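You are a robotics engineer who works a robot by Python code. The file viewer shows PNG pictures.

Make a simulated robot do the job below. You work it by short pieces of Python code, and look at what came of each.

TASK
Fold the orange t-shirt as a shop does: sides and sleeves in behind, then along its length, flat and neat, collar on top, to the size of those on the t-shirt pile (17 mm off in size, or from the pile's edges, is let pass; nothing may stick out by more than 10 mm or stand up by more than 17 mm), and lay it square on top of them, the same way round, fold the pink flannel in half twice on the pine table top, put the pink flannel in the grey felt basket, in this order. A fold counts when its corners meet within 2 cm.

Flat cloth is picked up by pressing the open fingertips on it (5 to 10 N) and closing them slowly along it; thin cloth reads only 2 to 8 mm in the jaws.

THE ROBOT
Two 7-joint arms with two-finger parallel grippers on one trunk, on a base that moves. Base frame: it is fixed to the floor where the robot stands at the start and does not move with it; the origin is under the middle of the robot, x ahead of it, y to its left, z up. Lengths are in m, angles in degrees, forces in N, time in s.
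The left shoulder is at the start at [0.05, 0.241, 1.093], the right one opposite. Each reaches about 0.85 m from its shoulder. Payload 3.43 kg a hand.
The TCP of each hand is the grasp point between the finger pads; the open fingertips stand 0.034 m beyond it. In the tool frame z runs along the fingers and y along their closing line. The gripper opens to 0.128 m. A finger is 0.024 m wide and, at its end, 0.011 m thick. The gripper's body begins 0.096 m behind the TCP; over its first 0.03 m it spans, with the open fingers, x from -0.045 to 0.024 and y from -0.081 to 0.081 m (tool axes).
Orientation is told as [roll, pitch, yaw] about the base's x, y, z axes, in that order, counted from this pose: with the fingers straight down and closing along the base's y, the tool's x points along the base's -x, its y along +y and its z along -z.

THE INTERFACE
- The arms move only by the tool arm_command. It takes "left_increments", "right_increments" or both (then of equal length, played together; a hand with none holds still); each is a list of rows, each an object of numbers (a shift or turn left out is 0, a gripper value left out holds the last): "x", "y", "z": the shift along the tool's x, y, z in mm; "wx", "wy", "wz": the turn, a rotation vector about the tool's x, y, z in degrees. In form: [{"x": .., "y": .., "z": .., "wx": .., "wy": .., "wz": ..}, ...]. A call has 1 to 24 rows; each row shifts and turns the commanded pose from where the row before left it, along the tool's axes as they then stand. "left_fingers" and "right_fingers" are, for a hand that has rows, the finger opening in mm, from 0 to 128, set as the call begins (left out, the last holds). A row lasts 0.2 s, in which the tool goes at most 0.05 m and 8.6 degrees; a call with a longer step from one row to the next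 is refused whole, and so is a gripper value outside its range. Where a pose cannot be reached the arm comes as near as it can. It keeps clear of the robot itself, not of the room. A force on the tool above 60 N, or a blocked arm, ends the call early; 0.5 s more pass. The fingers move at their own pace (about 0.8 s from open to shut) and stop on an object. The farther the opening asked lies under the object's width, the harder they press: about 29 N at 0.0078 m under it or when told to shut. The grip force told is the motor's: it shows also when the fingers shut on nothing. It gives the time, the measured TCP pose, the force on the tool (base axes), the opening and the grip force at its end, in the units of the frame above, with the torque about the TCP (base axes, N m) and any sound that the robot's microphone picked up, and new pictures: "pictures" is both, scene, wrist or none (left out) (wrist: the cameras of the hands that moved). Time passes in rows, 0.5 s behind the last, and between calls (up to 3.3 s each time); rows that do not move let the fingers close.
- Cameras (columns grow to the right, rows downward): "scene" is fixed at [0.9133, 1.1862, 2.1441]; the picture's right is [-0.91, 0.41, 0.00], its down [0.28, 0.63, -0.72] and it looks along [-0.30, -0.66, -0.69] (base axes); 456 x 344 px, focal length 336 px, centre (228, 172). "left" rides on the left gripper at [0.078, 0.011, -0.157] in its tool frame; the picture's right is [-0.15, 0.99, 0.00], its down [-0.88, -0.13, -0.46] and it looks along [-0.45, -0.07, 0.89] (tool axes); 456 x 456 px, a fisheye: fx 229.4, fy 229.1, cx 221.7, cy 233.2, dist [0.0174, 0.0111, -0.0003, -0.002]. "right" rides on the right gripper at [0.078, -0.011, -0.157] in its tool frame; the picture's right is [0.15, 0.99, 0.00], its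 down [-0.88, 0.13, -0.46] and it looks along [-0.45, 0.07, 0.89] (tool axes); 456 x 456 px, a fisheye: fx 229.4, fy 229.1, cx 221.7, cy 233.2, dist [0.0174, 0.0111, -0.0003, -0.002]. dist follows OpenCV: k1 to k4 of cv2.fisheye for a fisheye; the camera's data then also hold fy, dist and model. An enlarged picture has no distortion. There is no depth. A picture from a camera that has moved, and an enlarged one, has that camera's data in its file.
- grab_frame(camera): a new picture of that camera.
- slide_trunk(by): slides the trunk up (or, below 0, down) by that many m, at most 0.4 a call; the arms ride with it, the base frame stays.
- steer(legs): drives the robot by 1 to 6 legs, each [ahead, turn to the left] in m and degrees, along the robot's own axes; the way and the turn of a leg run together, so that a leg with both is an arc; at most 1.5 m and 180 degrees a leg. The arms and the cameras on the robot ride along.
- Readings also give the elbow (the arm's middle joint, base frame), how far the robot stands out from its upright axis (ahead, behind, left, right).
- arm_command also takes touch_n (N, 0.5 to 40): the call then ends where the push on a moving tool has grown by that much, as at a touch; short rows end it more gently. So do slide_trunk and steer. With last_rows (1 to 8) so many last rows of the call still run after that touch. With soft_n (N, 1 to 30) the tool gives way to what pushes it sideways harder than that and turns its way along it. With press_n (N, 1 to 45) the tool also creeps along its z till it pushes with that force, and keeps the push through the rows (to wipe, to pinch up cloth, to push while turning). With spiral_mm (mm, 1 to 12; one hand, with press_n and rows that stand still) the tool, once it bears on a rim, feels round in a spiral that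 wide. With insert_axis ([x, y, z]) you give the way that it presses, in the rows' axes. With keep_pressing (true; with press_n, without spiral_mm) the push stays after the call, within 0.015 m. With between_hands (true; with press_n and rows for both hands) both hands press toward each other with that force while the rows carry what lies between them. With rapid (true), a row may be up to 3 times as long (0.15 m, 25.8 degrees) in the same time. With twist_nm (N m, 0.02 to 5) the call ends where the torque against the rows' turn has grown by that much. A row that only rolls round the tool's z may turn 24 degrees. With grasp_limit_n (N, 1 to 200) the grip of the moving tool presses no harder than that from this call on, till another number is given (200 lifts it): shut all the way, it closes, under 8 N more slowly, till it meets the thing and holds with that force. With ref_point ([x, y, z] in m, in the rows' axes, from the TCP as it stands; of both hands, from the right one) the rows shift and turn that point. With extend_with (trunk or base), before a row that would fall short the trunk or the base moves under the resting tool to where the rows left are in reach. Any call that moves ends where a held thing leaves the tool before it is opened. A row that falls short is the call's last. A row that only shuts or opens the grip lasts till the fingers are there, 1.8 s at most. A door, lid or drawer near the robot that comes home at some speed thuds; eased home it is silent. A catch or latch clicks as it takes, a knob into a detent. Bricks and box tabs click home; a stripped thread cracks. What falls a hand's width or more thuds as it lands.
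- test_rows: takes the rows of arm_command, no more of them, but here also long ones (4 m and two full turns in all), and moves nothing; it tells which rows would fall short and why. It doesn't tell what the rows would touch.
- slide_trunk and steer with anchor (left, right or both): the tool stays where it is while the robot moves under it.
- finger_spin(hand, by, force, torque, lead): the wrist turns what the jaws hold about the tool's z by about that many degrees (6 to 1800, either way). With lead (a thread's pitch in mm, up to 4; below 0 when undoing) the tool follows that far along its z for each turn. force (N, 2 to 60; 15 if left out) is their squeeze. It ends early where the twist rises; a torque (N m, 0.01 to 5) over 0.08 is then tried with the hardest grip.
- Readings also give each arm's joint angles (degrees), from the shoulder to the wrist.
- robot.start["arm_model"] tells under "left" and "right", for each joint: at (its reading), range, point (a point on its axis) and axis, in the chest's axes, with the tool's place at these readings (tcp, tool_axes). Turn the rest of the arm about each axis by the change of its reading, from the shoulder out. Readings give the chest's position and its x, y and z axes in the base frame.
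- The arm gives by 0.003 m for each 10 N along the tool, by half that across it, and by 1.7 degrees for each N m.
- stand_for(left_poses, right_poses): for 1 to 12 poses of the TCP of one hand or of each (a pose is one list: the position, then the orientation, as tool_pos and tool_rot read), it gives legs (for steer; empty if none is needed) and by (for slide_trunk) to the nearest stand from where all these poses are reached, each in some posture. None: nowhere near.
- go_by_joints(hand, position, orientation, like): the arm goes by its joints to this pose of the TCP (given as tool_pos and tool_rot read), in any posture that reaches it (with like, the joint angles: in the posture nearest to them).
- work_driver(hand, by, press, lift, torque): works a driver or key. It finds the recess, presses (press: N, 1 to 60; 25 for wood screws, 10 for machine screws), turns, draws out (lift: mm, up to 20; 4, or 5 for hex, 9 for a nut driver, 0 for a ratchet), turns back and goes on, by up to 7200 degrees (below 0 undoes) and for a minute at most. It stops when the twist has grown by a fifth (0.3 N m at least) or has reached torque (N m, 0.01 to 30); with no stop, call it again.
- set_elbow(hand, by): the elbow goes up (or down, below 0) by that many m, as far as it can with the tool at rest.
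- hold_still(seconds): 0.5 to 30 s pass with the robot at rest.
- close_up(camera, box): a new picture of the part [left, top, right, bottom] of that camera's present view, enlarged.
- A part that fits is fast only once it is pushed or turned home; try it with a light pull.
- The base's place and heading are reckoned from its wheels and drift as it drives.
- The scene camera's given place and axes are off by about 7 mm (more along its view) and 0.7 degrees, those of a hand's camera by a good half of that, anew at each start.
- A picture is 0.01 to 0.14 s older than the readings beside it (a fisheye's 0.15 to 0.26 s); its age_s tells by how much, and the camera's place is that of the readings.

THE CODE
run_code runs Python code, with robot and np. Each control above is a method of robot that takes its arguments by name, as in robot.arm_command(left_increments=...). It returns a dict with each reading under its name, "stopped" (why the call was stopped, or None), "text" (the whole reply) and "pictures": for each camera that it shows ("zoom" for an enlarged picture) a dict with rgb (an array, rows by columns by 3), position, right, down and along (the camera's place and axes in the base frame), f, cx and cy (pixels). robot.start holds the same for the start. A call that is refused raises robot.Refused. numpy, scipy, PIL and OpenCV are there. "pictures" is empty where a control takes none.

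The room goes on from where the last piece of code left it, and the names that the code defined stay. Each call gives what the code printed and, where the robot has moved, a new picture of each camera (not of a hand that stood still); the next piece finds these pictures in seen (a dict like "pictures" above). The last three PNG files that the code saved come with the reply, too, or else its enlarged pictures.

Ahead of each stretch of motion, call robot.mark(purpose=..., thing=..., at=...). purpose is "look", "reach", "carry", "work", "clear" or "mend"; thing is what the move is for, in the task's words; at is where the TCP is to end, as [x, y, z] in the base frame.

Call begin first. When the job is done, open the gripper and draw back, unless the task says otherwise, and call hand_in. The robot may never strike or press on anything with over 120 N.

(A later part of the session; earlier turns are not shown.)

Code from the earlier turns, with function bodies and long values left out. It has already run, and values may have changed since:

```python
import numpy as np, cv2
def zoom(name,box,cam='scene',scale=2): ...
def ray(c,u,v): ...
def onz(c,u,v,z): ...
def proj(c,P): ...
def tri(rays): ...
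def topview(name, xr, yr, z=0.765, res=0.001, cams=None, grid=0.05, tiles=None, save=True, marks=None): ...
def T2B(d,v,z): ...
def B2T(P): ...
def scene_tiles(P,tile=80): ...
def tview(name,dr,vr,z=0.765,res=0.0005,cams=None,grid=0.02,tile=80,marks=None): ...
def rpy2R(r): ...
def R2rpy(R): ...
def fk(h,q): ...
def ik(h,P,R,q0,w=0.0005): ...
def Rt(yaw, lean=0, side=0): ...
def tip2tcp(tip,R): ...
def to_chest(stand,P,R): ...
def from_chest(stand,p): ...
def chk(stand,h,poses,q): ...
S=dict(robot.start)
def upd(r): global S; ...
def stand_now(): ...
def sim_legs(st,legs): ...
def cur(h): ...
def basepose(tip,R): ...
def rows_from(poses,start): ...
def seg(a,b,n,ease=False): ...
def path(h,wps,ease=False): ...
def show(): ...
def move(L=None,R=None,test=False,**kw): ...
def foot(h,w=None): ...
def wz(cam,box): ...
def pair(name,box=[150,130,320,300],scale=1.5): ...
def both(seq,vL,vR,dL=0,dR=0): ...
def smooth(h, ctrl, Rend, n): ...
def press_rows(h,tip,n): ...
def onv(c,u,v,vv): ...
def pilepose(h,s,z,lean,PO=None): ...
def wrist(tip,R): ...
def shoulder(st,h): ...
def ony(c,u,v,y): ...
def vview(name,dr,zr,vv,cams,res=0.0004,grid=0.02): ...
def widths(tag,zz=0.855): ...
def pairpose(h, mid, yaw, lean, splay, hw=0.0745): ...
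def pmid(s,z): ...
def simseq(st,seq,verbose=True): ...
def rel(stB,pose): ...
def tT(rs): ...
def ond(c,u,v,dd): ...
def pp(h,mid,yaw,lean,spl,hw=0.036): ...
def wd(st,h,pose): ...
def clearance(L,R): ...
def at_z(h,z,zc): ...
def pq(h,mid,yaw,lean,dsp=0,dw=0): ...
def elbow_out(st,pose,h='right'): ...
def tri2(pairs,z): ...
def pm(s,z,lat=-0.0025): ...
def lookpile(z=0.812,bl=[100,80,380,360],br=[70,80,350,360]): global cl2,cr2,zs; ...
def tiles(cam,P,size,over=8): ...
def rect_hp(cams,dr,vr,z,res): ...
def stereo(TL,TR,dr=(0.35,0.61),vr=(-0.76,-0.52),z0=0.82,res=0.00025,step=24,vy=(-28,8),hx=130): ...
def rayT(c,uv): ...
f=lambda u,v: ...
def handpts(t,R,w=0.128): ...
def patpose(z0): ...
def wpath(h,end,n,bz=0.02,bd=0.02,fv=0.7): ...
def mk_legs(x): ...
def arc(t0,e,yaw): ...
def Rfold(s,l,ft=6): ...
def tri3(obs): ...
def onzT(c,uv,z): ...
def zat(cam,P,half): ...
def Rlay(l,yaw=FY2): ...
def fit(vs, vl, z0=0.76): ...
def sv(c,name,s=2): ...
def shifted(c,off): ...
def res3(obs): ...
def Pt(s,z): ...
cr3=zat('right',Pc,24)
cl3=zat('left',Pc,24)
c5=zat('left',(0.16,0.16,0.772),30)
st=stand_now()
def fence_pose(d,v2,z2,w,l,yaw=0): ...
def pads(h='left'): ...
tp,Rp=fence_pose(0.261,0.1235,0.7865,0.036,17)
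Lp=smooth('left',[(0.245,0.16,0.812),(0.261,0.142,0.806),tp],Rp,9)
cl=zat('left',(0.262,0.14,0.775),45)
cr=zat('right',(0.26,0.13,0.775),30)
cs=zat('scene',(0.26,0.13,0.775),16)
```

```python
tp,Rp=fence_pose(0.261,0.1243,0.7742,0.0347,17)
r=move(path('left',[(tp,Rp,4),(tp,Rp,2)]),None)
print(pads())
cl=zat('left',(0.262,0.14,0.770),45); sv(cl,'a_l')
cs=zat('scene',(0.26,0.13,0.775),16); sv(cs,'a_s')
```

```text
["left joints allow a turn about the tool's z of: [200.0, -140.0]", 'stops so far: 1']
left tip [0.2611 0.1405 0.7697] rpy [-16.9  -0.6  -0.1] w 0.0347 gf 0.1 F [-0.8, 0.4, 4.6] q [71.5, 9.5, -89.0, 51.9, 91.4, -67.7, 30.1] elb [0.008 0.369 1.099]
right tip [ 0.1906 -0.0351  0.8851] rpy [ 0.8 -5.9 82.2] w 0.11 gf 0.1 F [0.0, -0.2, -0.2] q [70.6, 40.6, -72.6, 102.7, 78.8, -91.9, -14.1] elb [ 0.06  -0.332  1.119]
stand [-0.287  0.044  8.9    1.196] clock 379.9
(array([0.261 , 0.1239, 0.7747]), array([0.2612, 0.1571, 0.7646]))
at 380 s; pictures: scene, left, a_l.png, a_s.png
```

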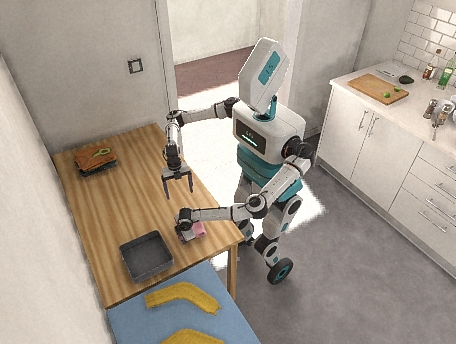

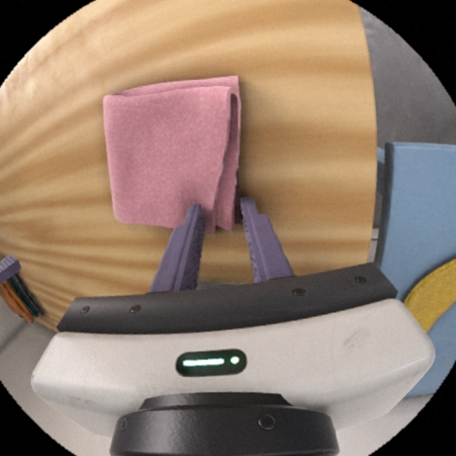

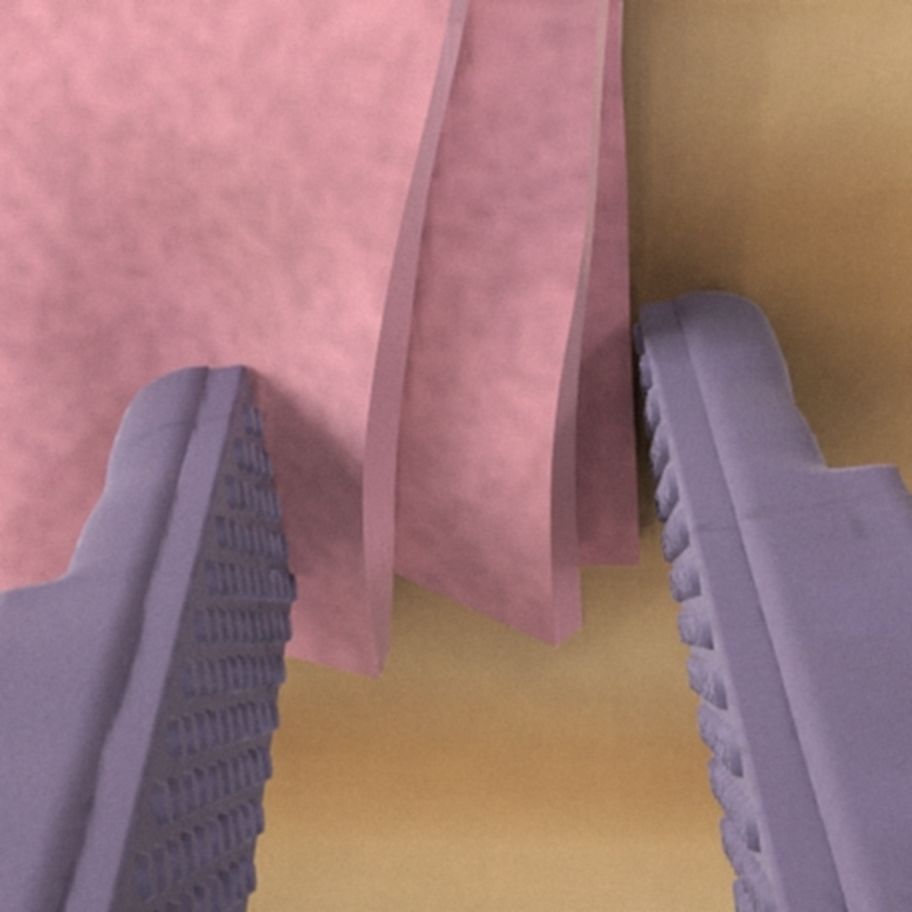

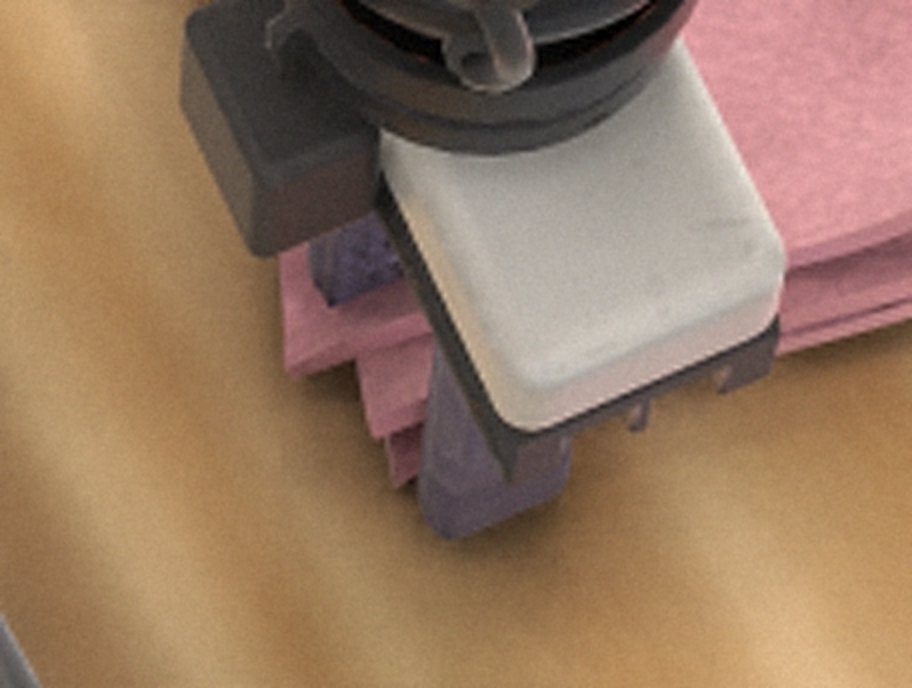

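```python
tp,Rp=fence_pose(0.261,0.1315,0.7745,0.027,19)
r=move(path('left',[(tp,Rp,1),(tp,Rp,3)]),None,left_fingers=27,grasp_limit_n=7.5)
print(pads())
cl=zat('left',(0.262,0.14,0.770),45); sv(cl,'a_l')
cs=zat('scene',(0.26,0.13,0.775),16); sv(cs,'a_s')
```

```text
["left joints allow a turn about the tool's z of: [200.0, -140.0]", 'stops so far: 1']
left tip [0.2611 0.1447 0.77  ] rpy [-19.2   0.2   0.1] w 0.0263 gf 0.6 F [-0.7, -0.4, 2.4] q [70.7, 10.4, -87.4, 50.8, 93.2, -67.9, 27.4] elb [0.006 0.373 1.095]
right tip [ 0.1905 -0.035   0.8852] rpy [ 0.8 -5.9 82.2] w 0.11 gf 0.1 F [-0.8, 0.3, -0.2] q [70.6, 40.6, -72.6, 102.7, 78.8, -91.9, -14.1] elb [ 0.06  -0.332  1.119]
stand [-0.287  0.044  8.9    1.196] clock 380.9
(array([0.2612, 0.1323, 0.7743]), array([0.2611, 0.1571, 0.7657]))
at 381 s; pictures: scene, left, a_l.png, a_s.png
```

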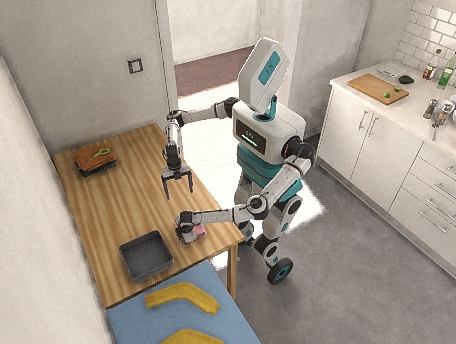

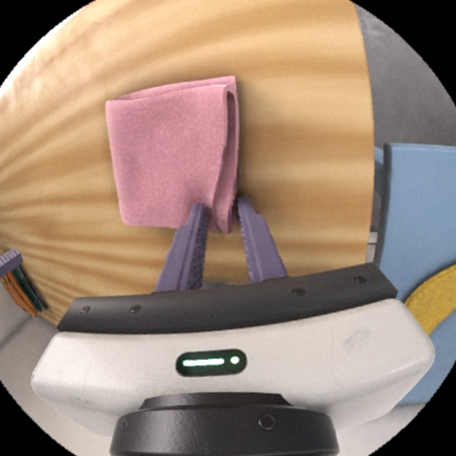

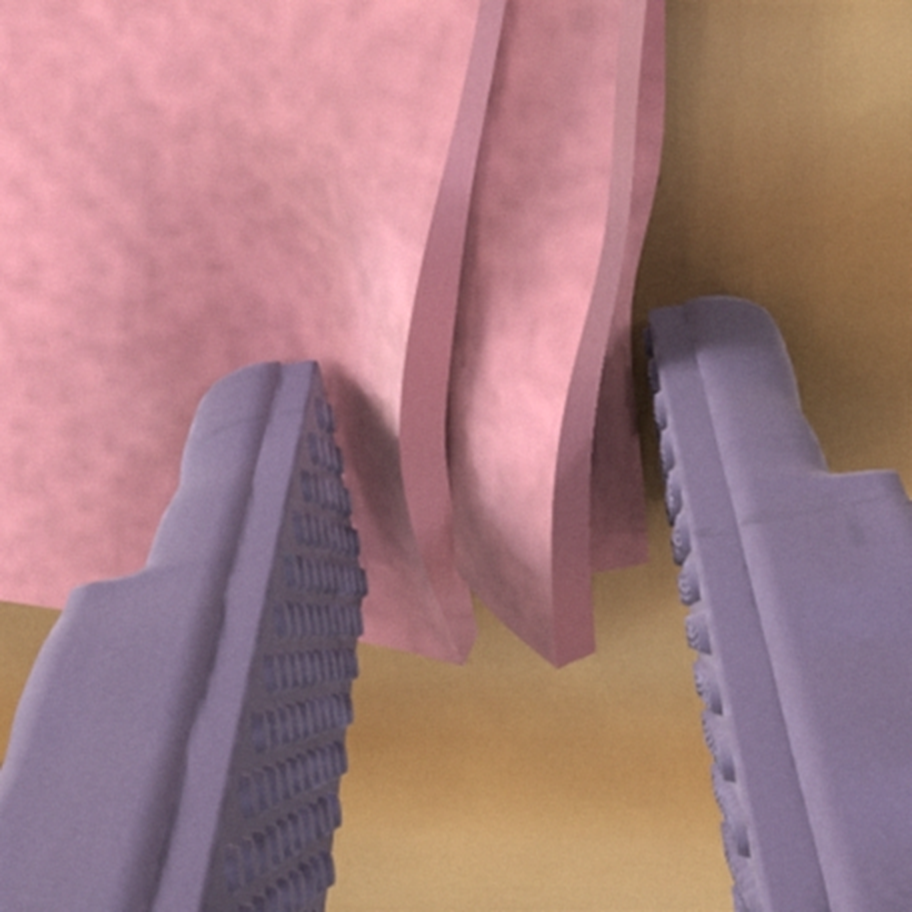

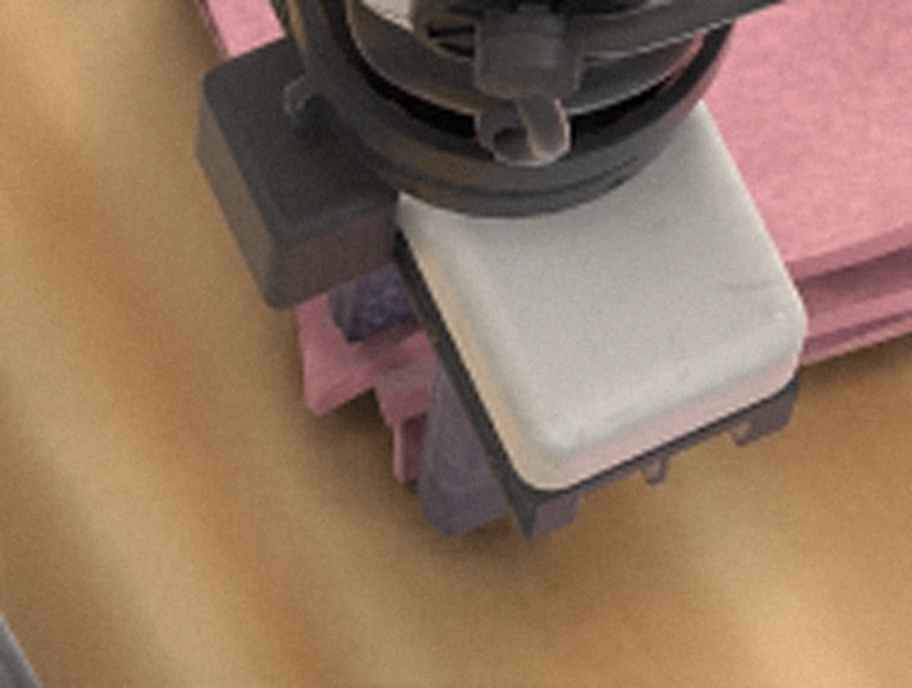

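```python
cso=shifted(cs,(-0.006,0.013))
for nm,a,b in [('A',(462,665),(313,410)),('B',(557,666),(378,398)),('B2',(557,666),(385,418)),('C',(648,563),(402,478))]:
    print(nm,res3([(cl,a),(cso,b)]))
cr=zat('right',(0.205,0.09,0.775),70); sv(cr,'a_r')
raw,cams=tview('a_tr',(0.12,0.30),(0.0,0.18),z=0.779,res=0.0002,cams=[cr])
cs4=zat('scene',(0.275,0.145,0.775),8); sv(cs4,'a_s')
```

```text
A (array([0.2809, 0.1364, 0.7724]), array([0.0002, 0.0002]))
B (array([0.2733, 0.1508, 0.7868]), array([0.0012, 0.0012]))
B2 (array([0.2737, 0.1515, 0.7842]), array([0.0005, 0.0005]))
C (array([0.2725, 0.1541, 0.7675]), array([0.0008, 0.0008]))
at 381 s; pictures: a_r.png, a_tr.png, a_s.png
```

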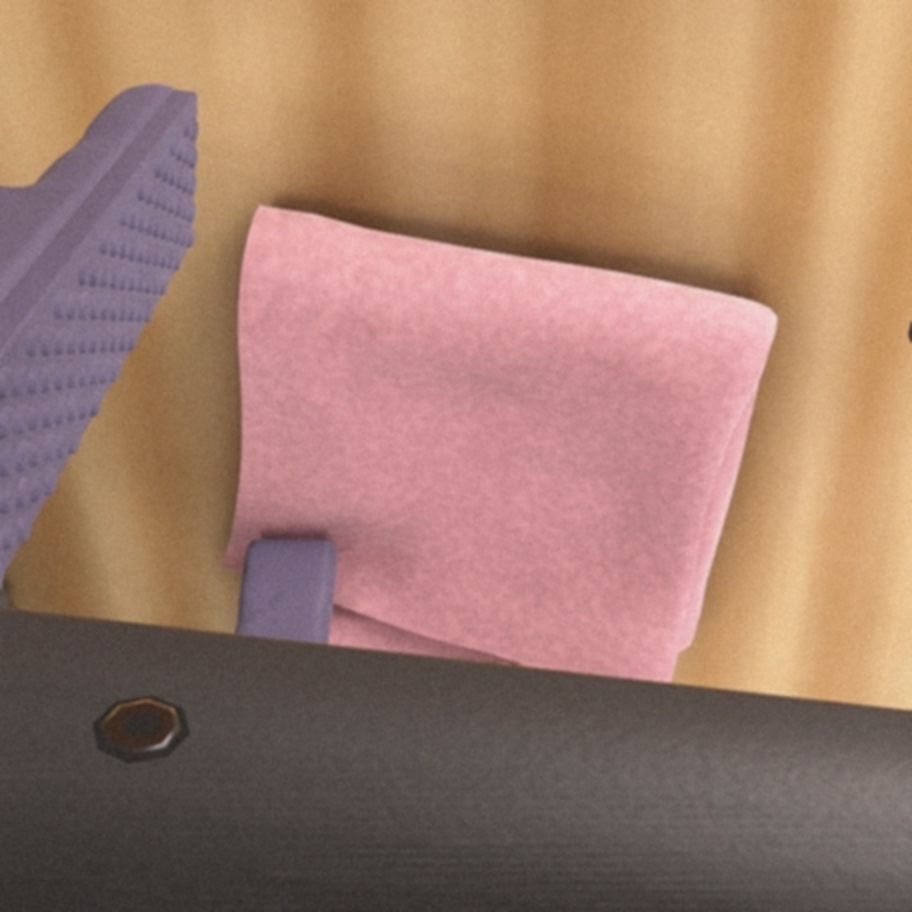

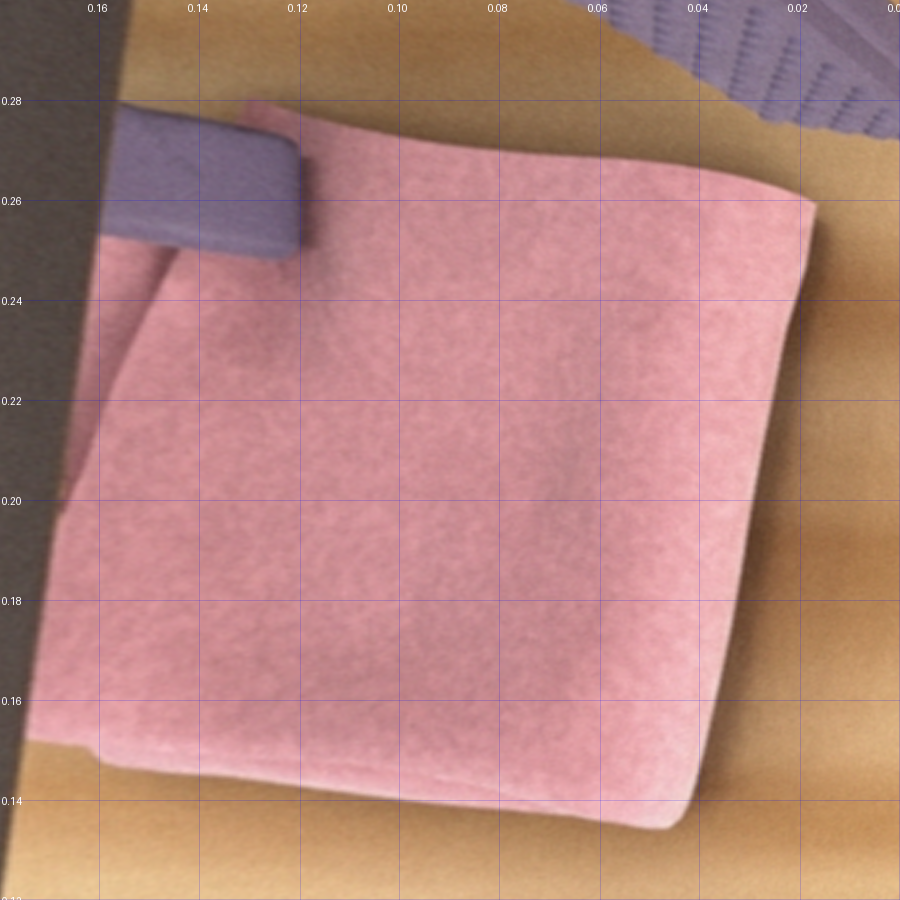

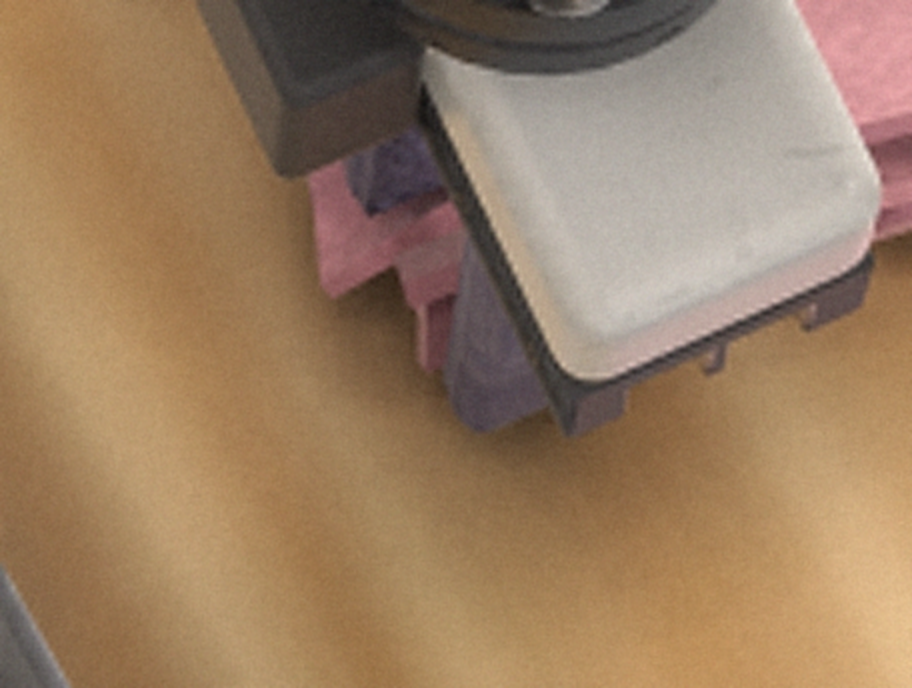

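```python
tp,Rp=fence_pose(0.261,0.1248,0.7770,0.034,18.5)
r=move(path('left',[(tp,Rp,2),(tp,Rp,2)]),None,left_fingers=34)
print(pads())
def look3(P=(0.266,0.145,0.772)):
    global cl,cs,cso,cr
    cl=zat('left',P,40); sv(cl,'a_l')
    cs=zat('scene',(0.272,0.142,0.775),9); sv(cs,'a_s'); cso=shifted(cs,(-0.006,0.013))
    cr=zat('right',(0.205,0.09,0.775),70)
    tview('a_tr',(0.12,0.30),(0.0,0.18),z=0.779,res=0.0002,cams=[cr])
look3()
```

```text
["left joints allow a turn about the tool's z of: [200.0, -140.0]", 'stops so far: 1']
left tip [0.2611 0.1415 0.7711] rpy [-18.    0.2  -0. ] w 0.0344 gf 0.0 F [-1.6, 1.5, 2.0] q [71.2, 9.6, -87.9, 50.8, 92.4, -68.3, 28.7] elb [0.007 0.369 1.097]
right tip [ 0.1906 -0.0351  0.8851] rpy [ 0.8 -5.9 82.2] w 0.11 gf 0.0 F [-0.7, 0.3, -0.2] q [70.6, 40.6, -72.6, 102.7, 78.8, -91.9, -14.1] elb [ 0.06  -0.332  1.119]
stand [-0.287  0.044  8.9    1.196] clock 381.7
(array([0.2612, 0.1251, 0.7764]), array([0.2611, 0.1578, 0.7657]))
at 382 s; pictures: scene, left, a_l.png, a_s.png, a_tr.png
```

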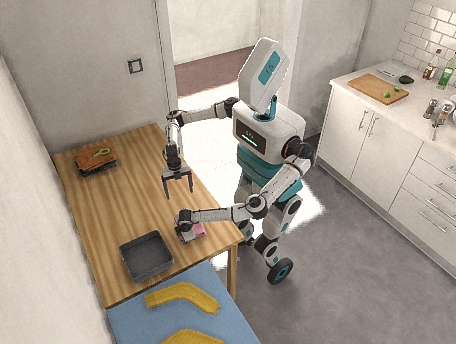

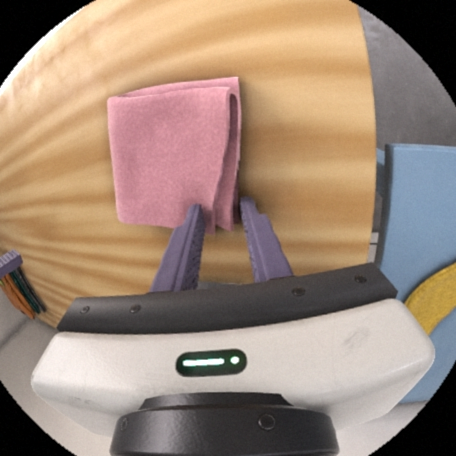

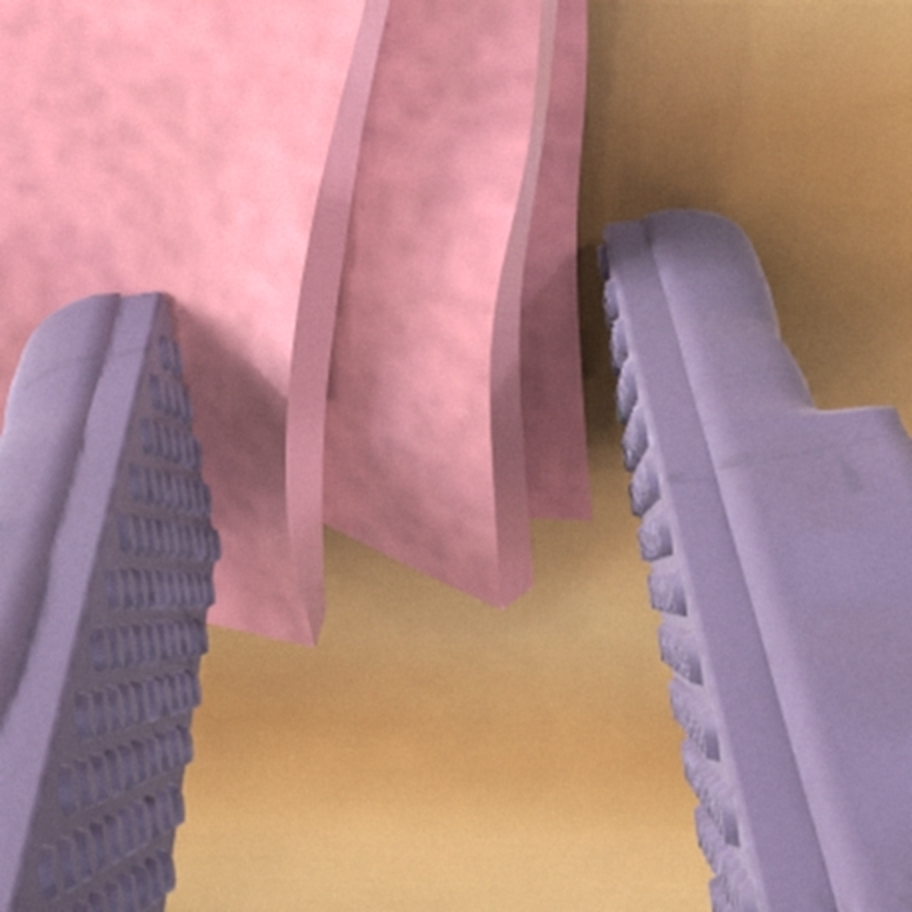

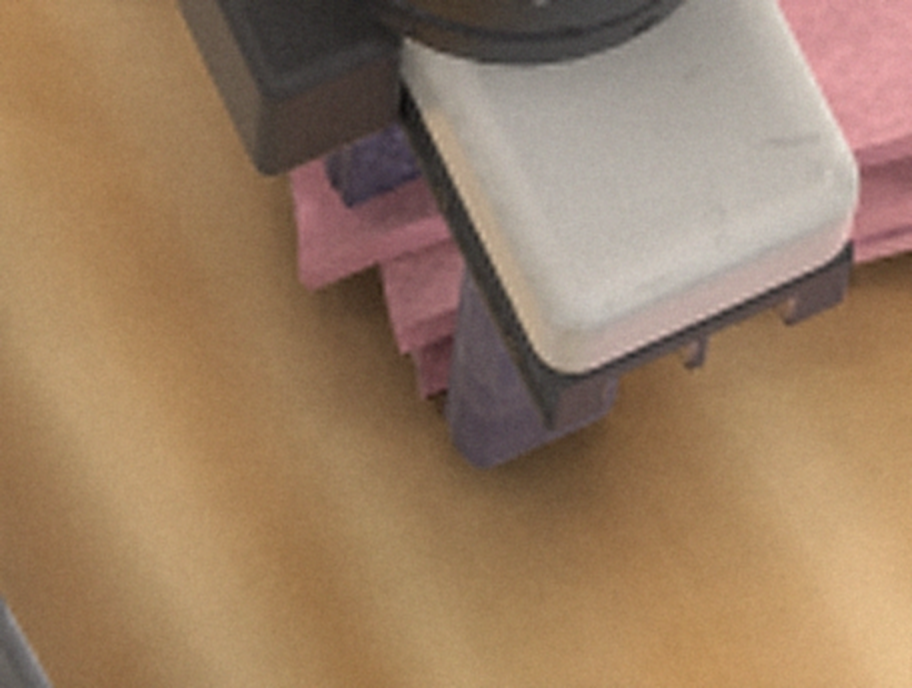

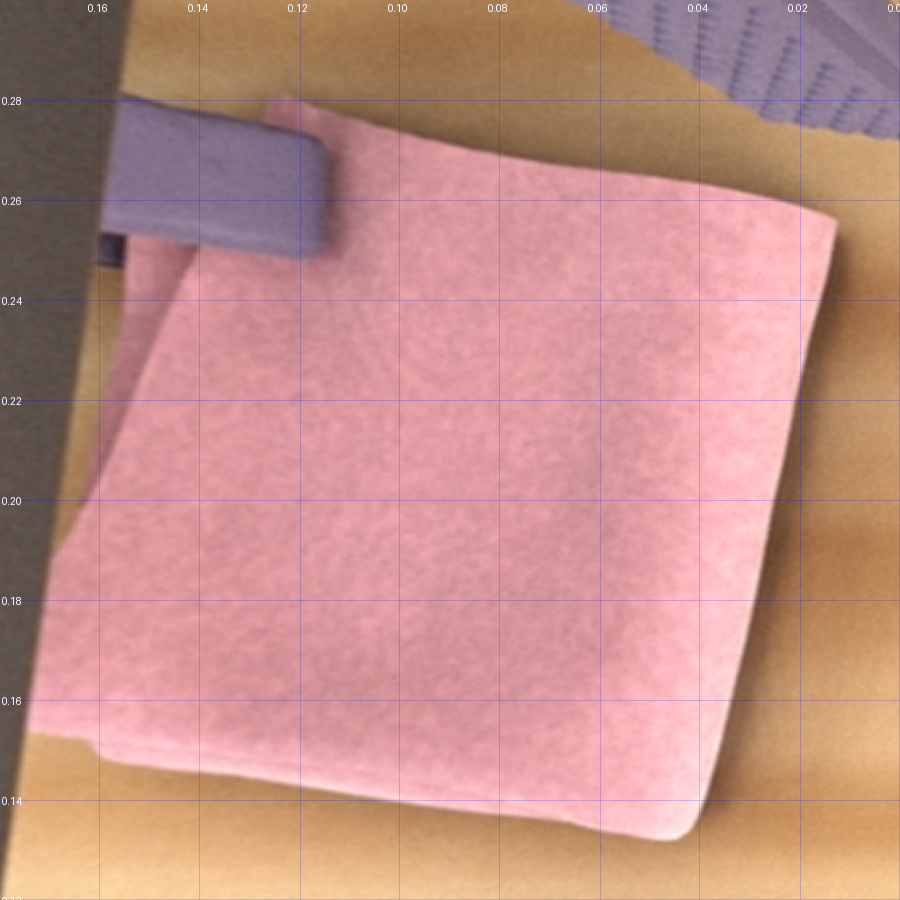

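```python
def pin_pose(d,v1,z1,w,l,yaw=0):
    R=Rlay(l,yaw); y=R[:,1]*np.sign(R[1,1]); return np.array([d,v1,z1])-y*w/2,R
t0,R0c=cur('left')
tp,Rp=pin_pose(0.262,0.147,0.786,0.0344,13)
Lp=path('left',[(t0+np.array([0,0,0.012]),R0c,2),(t0+np.array([0,-0.003,0.019]),Rlay(16,0),1),(tp,Rp,2)])
r=move(Lp,None)
print(pads()); look3((0.262,0.14,0.775))
```

```text
["left joints allow a turn about the tool's z of: [200.0, -130.0]", 'stops so far: 1']
left tip [0.2619 0.1299 0.7908] rpy [-13.3   0.1   0.1] w 0.0344 gf 0.0 F [0.4, 2.2, -0.8] q [74.4, 6.5, -89.5, 51.6, 89.6, -71.7, 34.5] elb [0.016 0.354 1.113]
right tip [ 0.1906 -0.035   0.8852] rpy [ 0.8 -5.9 82.2] w 0.11 gf 0.1 F [-0.2, 0.4, -0.4] q [70.6, 40.6, -72.6, 102.7, 78.8, -91.9, -14.1] elb [ 0.06  -0.332  1.119]
stand [-0.287  0.044  8.9    1.196] clock 383.2
(array([0.2619, 0.1131, 0.7948]), array([0.2619, 0.1466, 0.7869]))
at 383 s; pictures: scene, left, a_l.png, a_s.png, a_tr.png
```

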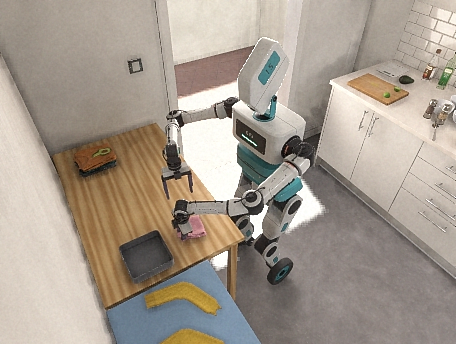

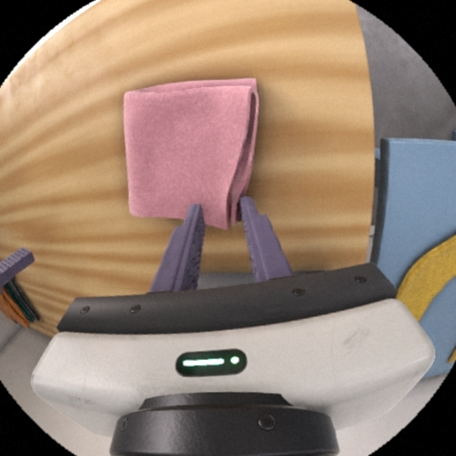

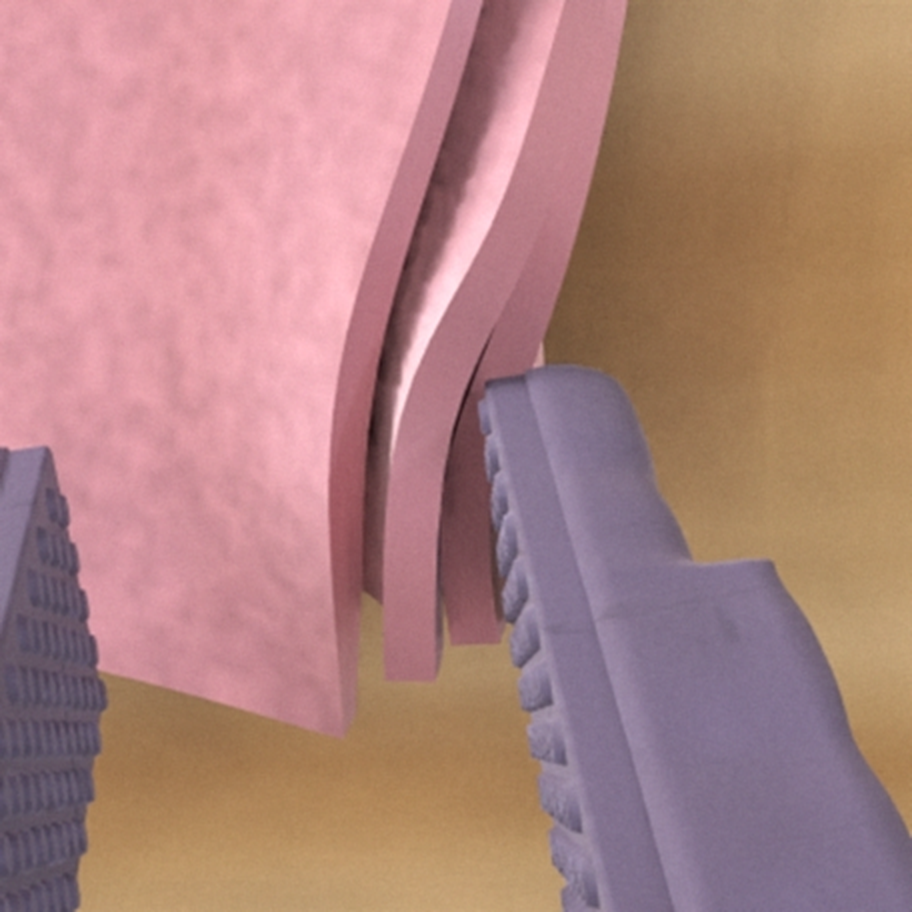

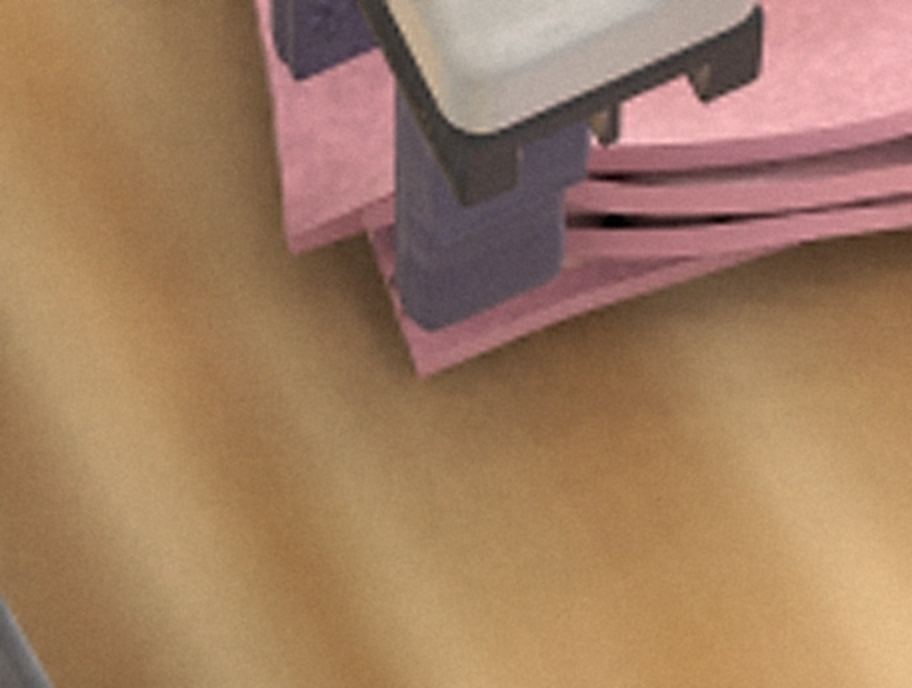

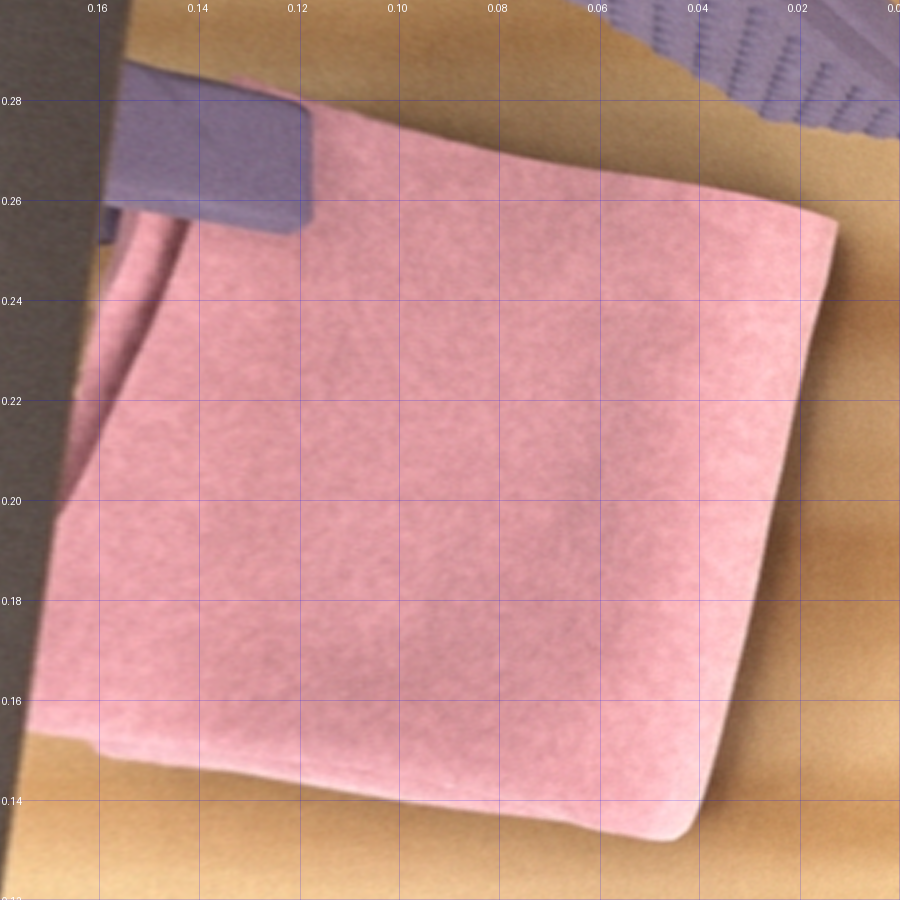

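```python
tp,Rp=pin_pose(0.262,0.158,0.791,0.0344,13)
r=move(path('left',[(tp,Rp,3),(tp,Rp,1)]),None)
print(pads()); look3((0.262,0.14,0.775))
```

```text
["left joints allow a turn about the tool's z of: [200.0, -130.0]", 'stops so far: 1']
left tip [0.262  0.141  0.7945] rpy [-12.8  -0.2   0.1] w 0.0344 gf 0.2 F [0.8, 1.7, 1.4] q [75.6, 8.3, -91.2, 53.5, 90.9, -71.2, 34.7] elb [0.016 0.363 1.119]
right tip [ 0.1906 -0.0351  0.8851] rpy [ 0.8 -5.9 82.2] w 0.11 gf 0.0 F [-0.1, 0.4, -0.5] q [70.6, 40.6, -72.6, 102.7, 78.8, -91.9, -14.1] elb [ 0.06  -0.332  1.119]
stand [-0.287  0.044  8.9    1.196] clock 384.0
(array([0.262 , 0.1243, 0.7984]), array([0.262 , 0.1578, 0.7907]))
at 384 s; pictures: scene, left, a_l.png, a_s.png, a_tr.png
```

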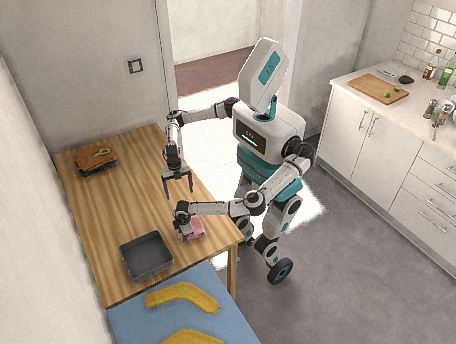

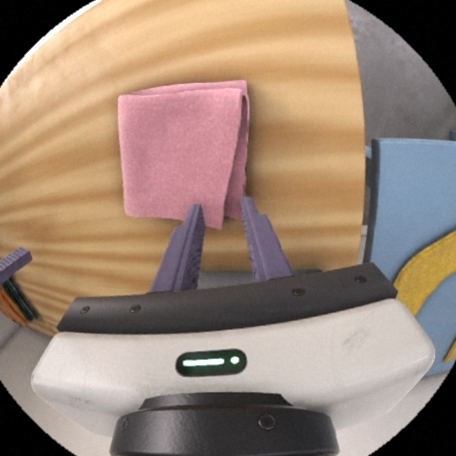

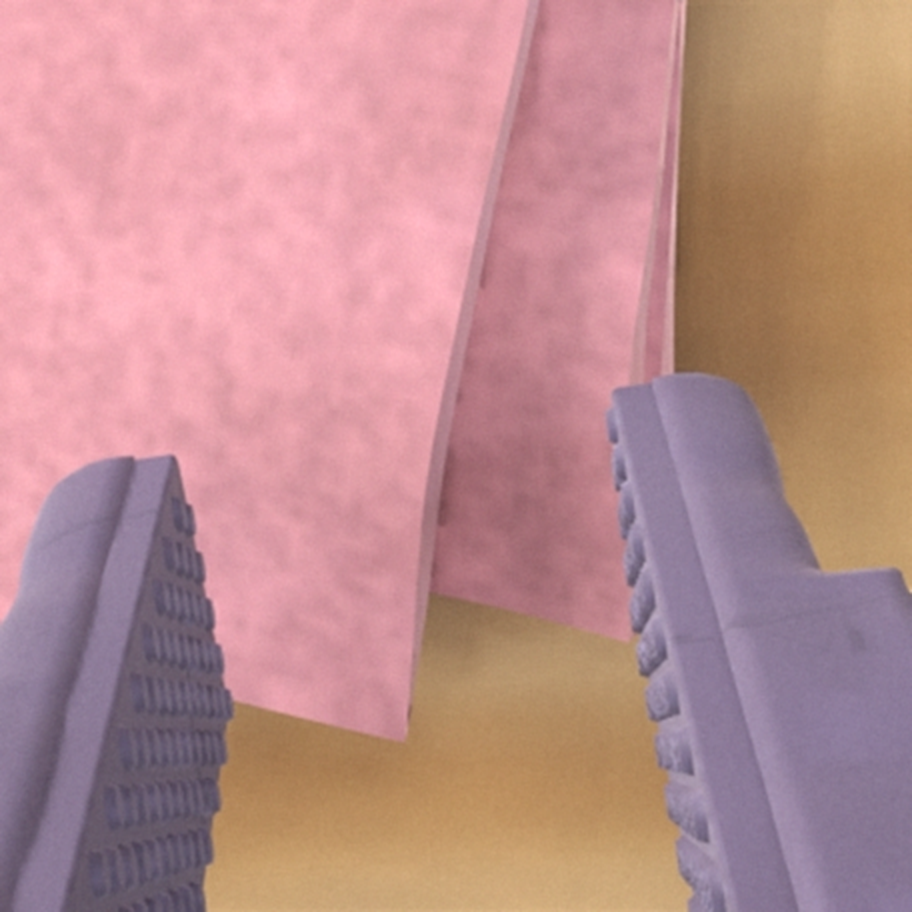

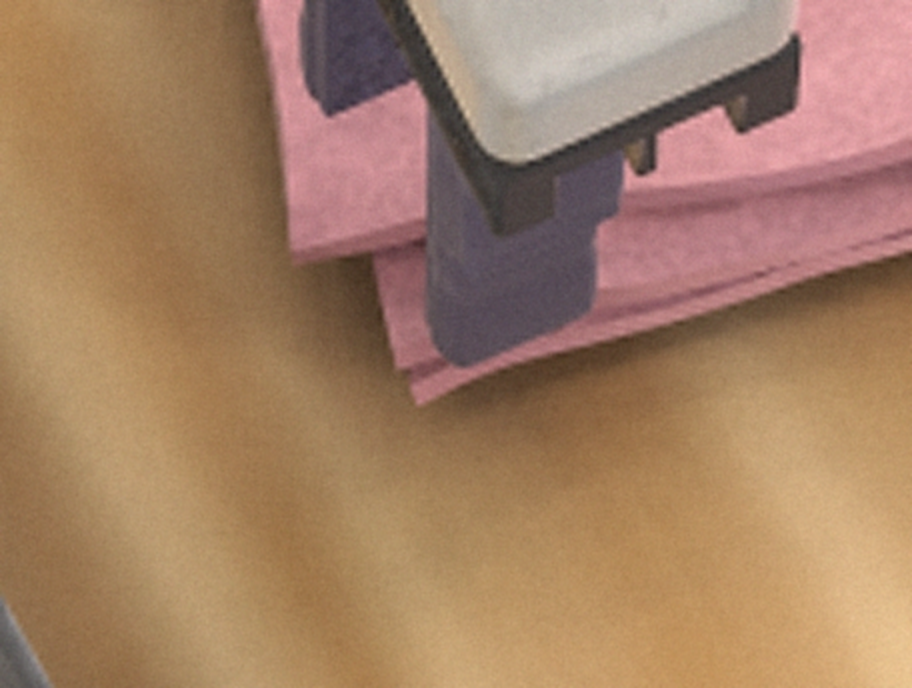

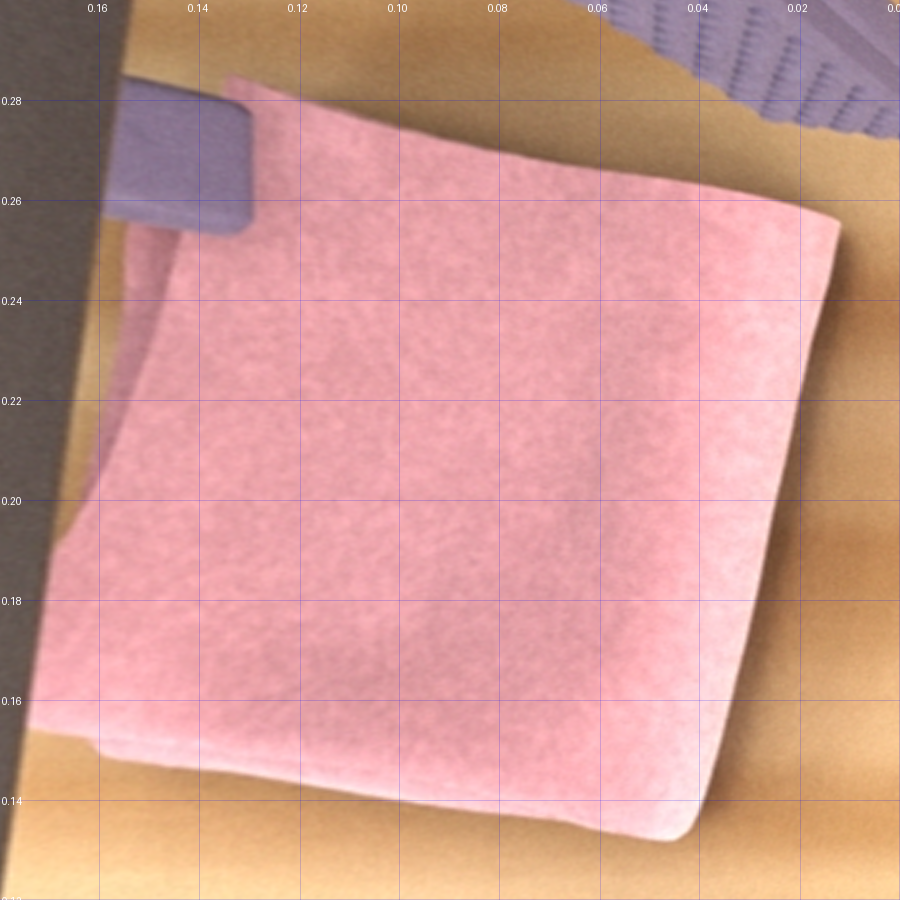

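```python
print('A',res3([(cl,(405,742)),(cso,(292,253))]),'B',res3([(cl,(634,641)),(cso,(397,359))]))
print('A edge',[np.round(onzT(cl,uv,0.782),4) for uv in [(405,742),(420,550),(445,380),(480,200),(525,0)]])
print('B edge',[np.round(onzT(cl,uv,0.775),4) for uv in [(634,641),(630,385),(650,200),(668,0)]])
print('C edge',[np.round(onzT(cl,uv,0.768),4) for uv in [(668,370),(672,200),(682,0)]], onzT(cso,(418,405),0.7645))
```

```text
A (array([0.2827, 0.1325, 0.786 ]), array([0.0011, 0.0011])) B (array([0.2761, 0.1535, 0.7801]), array([0.0006, 0.0006]))
A edge [array([0.284 , 0.1323, 0.782 ]), array([0.2653, 0.1365, 0.782 ]), array([0.25  , 0.1409, 0.782 ]), array([0.2351, 0.146 , 0.782 ]), array([0.2199, 0.1516, 0.782 ])]
B edge [array([0.278, 0.153, 0.775]), array([0.254 , 0.1552, 0.775 ]), array([0.2382, 0.1585, 0.775 ]), array([0.2224, 0.1616, 0.775 ])]
C edge [array([0.2553, 0.1574, 0.768 ]), array([0.2403, 0.1592, 0.768 ]), array([0.2239, 0.1617, 0.768 ])] [0.27384792 0.15151359 0.7645    ]
at 384 s; pictures: none, as the robot has not moved
```

```python
tp,Rp=pin_pose(0.266,0.1447,0.7705,0.027,15)
tp1=tp+np.array([0,0.0005,0.017])
Lp=path('left',[(tp1+np.array([0,0.002,0.003]),Rp,2),(tp1,Rp,1),(tp,Rp,5),(tp,Rp,3)])
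r=move(Lp,None,left_fingers=27)
print(pads()); look3((0.262,0.14,0.772))
```

```text
["left joints allow a turn about the tool's z of: [200.0, -140.0]", 'stops so far: 1']
left tip [0.2661 0.1317 0.7744] rpy [-15.3   0.2  -0.3] w 0.0274 gf 0.0 F [-1.3, 0.0, 4.2] q [72.7, 5.8, -89.6, 47.5, 91.7, -69.5, 29.8] elb [0.015 0.349 1.104]
right tip [ 0.1905 -0.0351  0.8851] rpy [ 0.8 -5.9 82.2] w 0.11 gf 0.1 F [-0.2, 0.5, -0.1] q [70.6, 40.6, -72.6, 102.7, 78.8, -91.9, -14.1] elb [ 0.06  -0.332  1.119]
stand [-0.287  0.044  8.9    1.196] clock 386.3
(array([0.266 , 0.1185, 0.778 ]), array([0.2661, 0.1449, 0.7708]))
at 386 s; pictures: scene, left, a_l.png, a_s.png, a_tr.png
```

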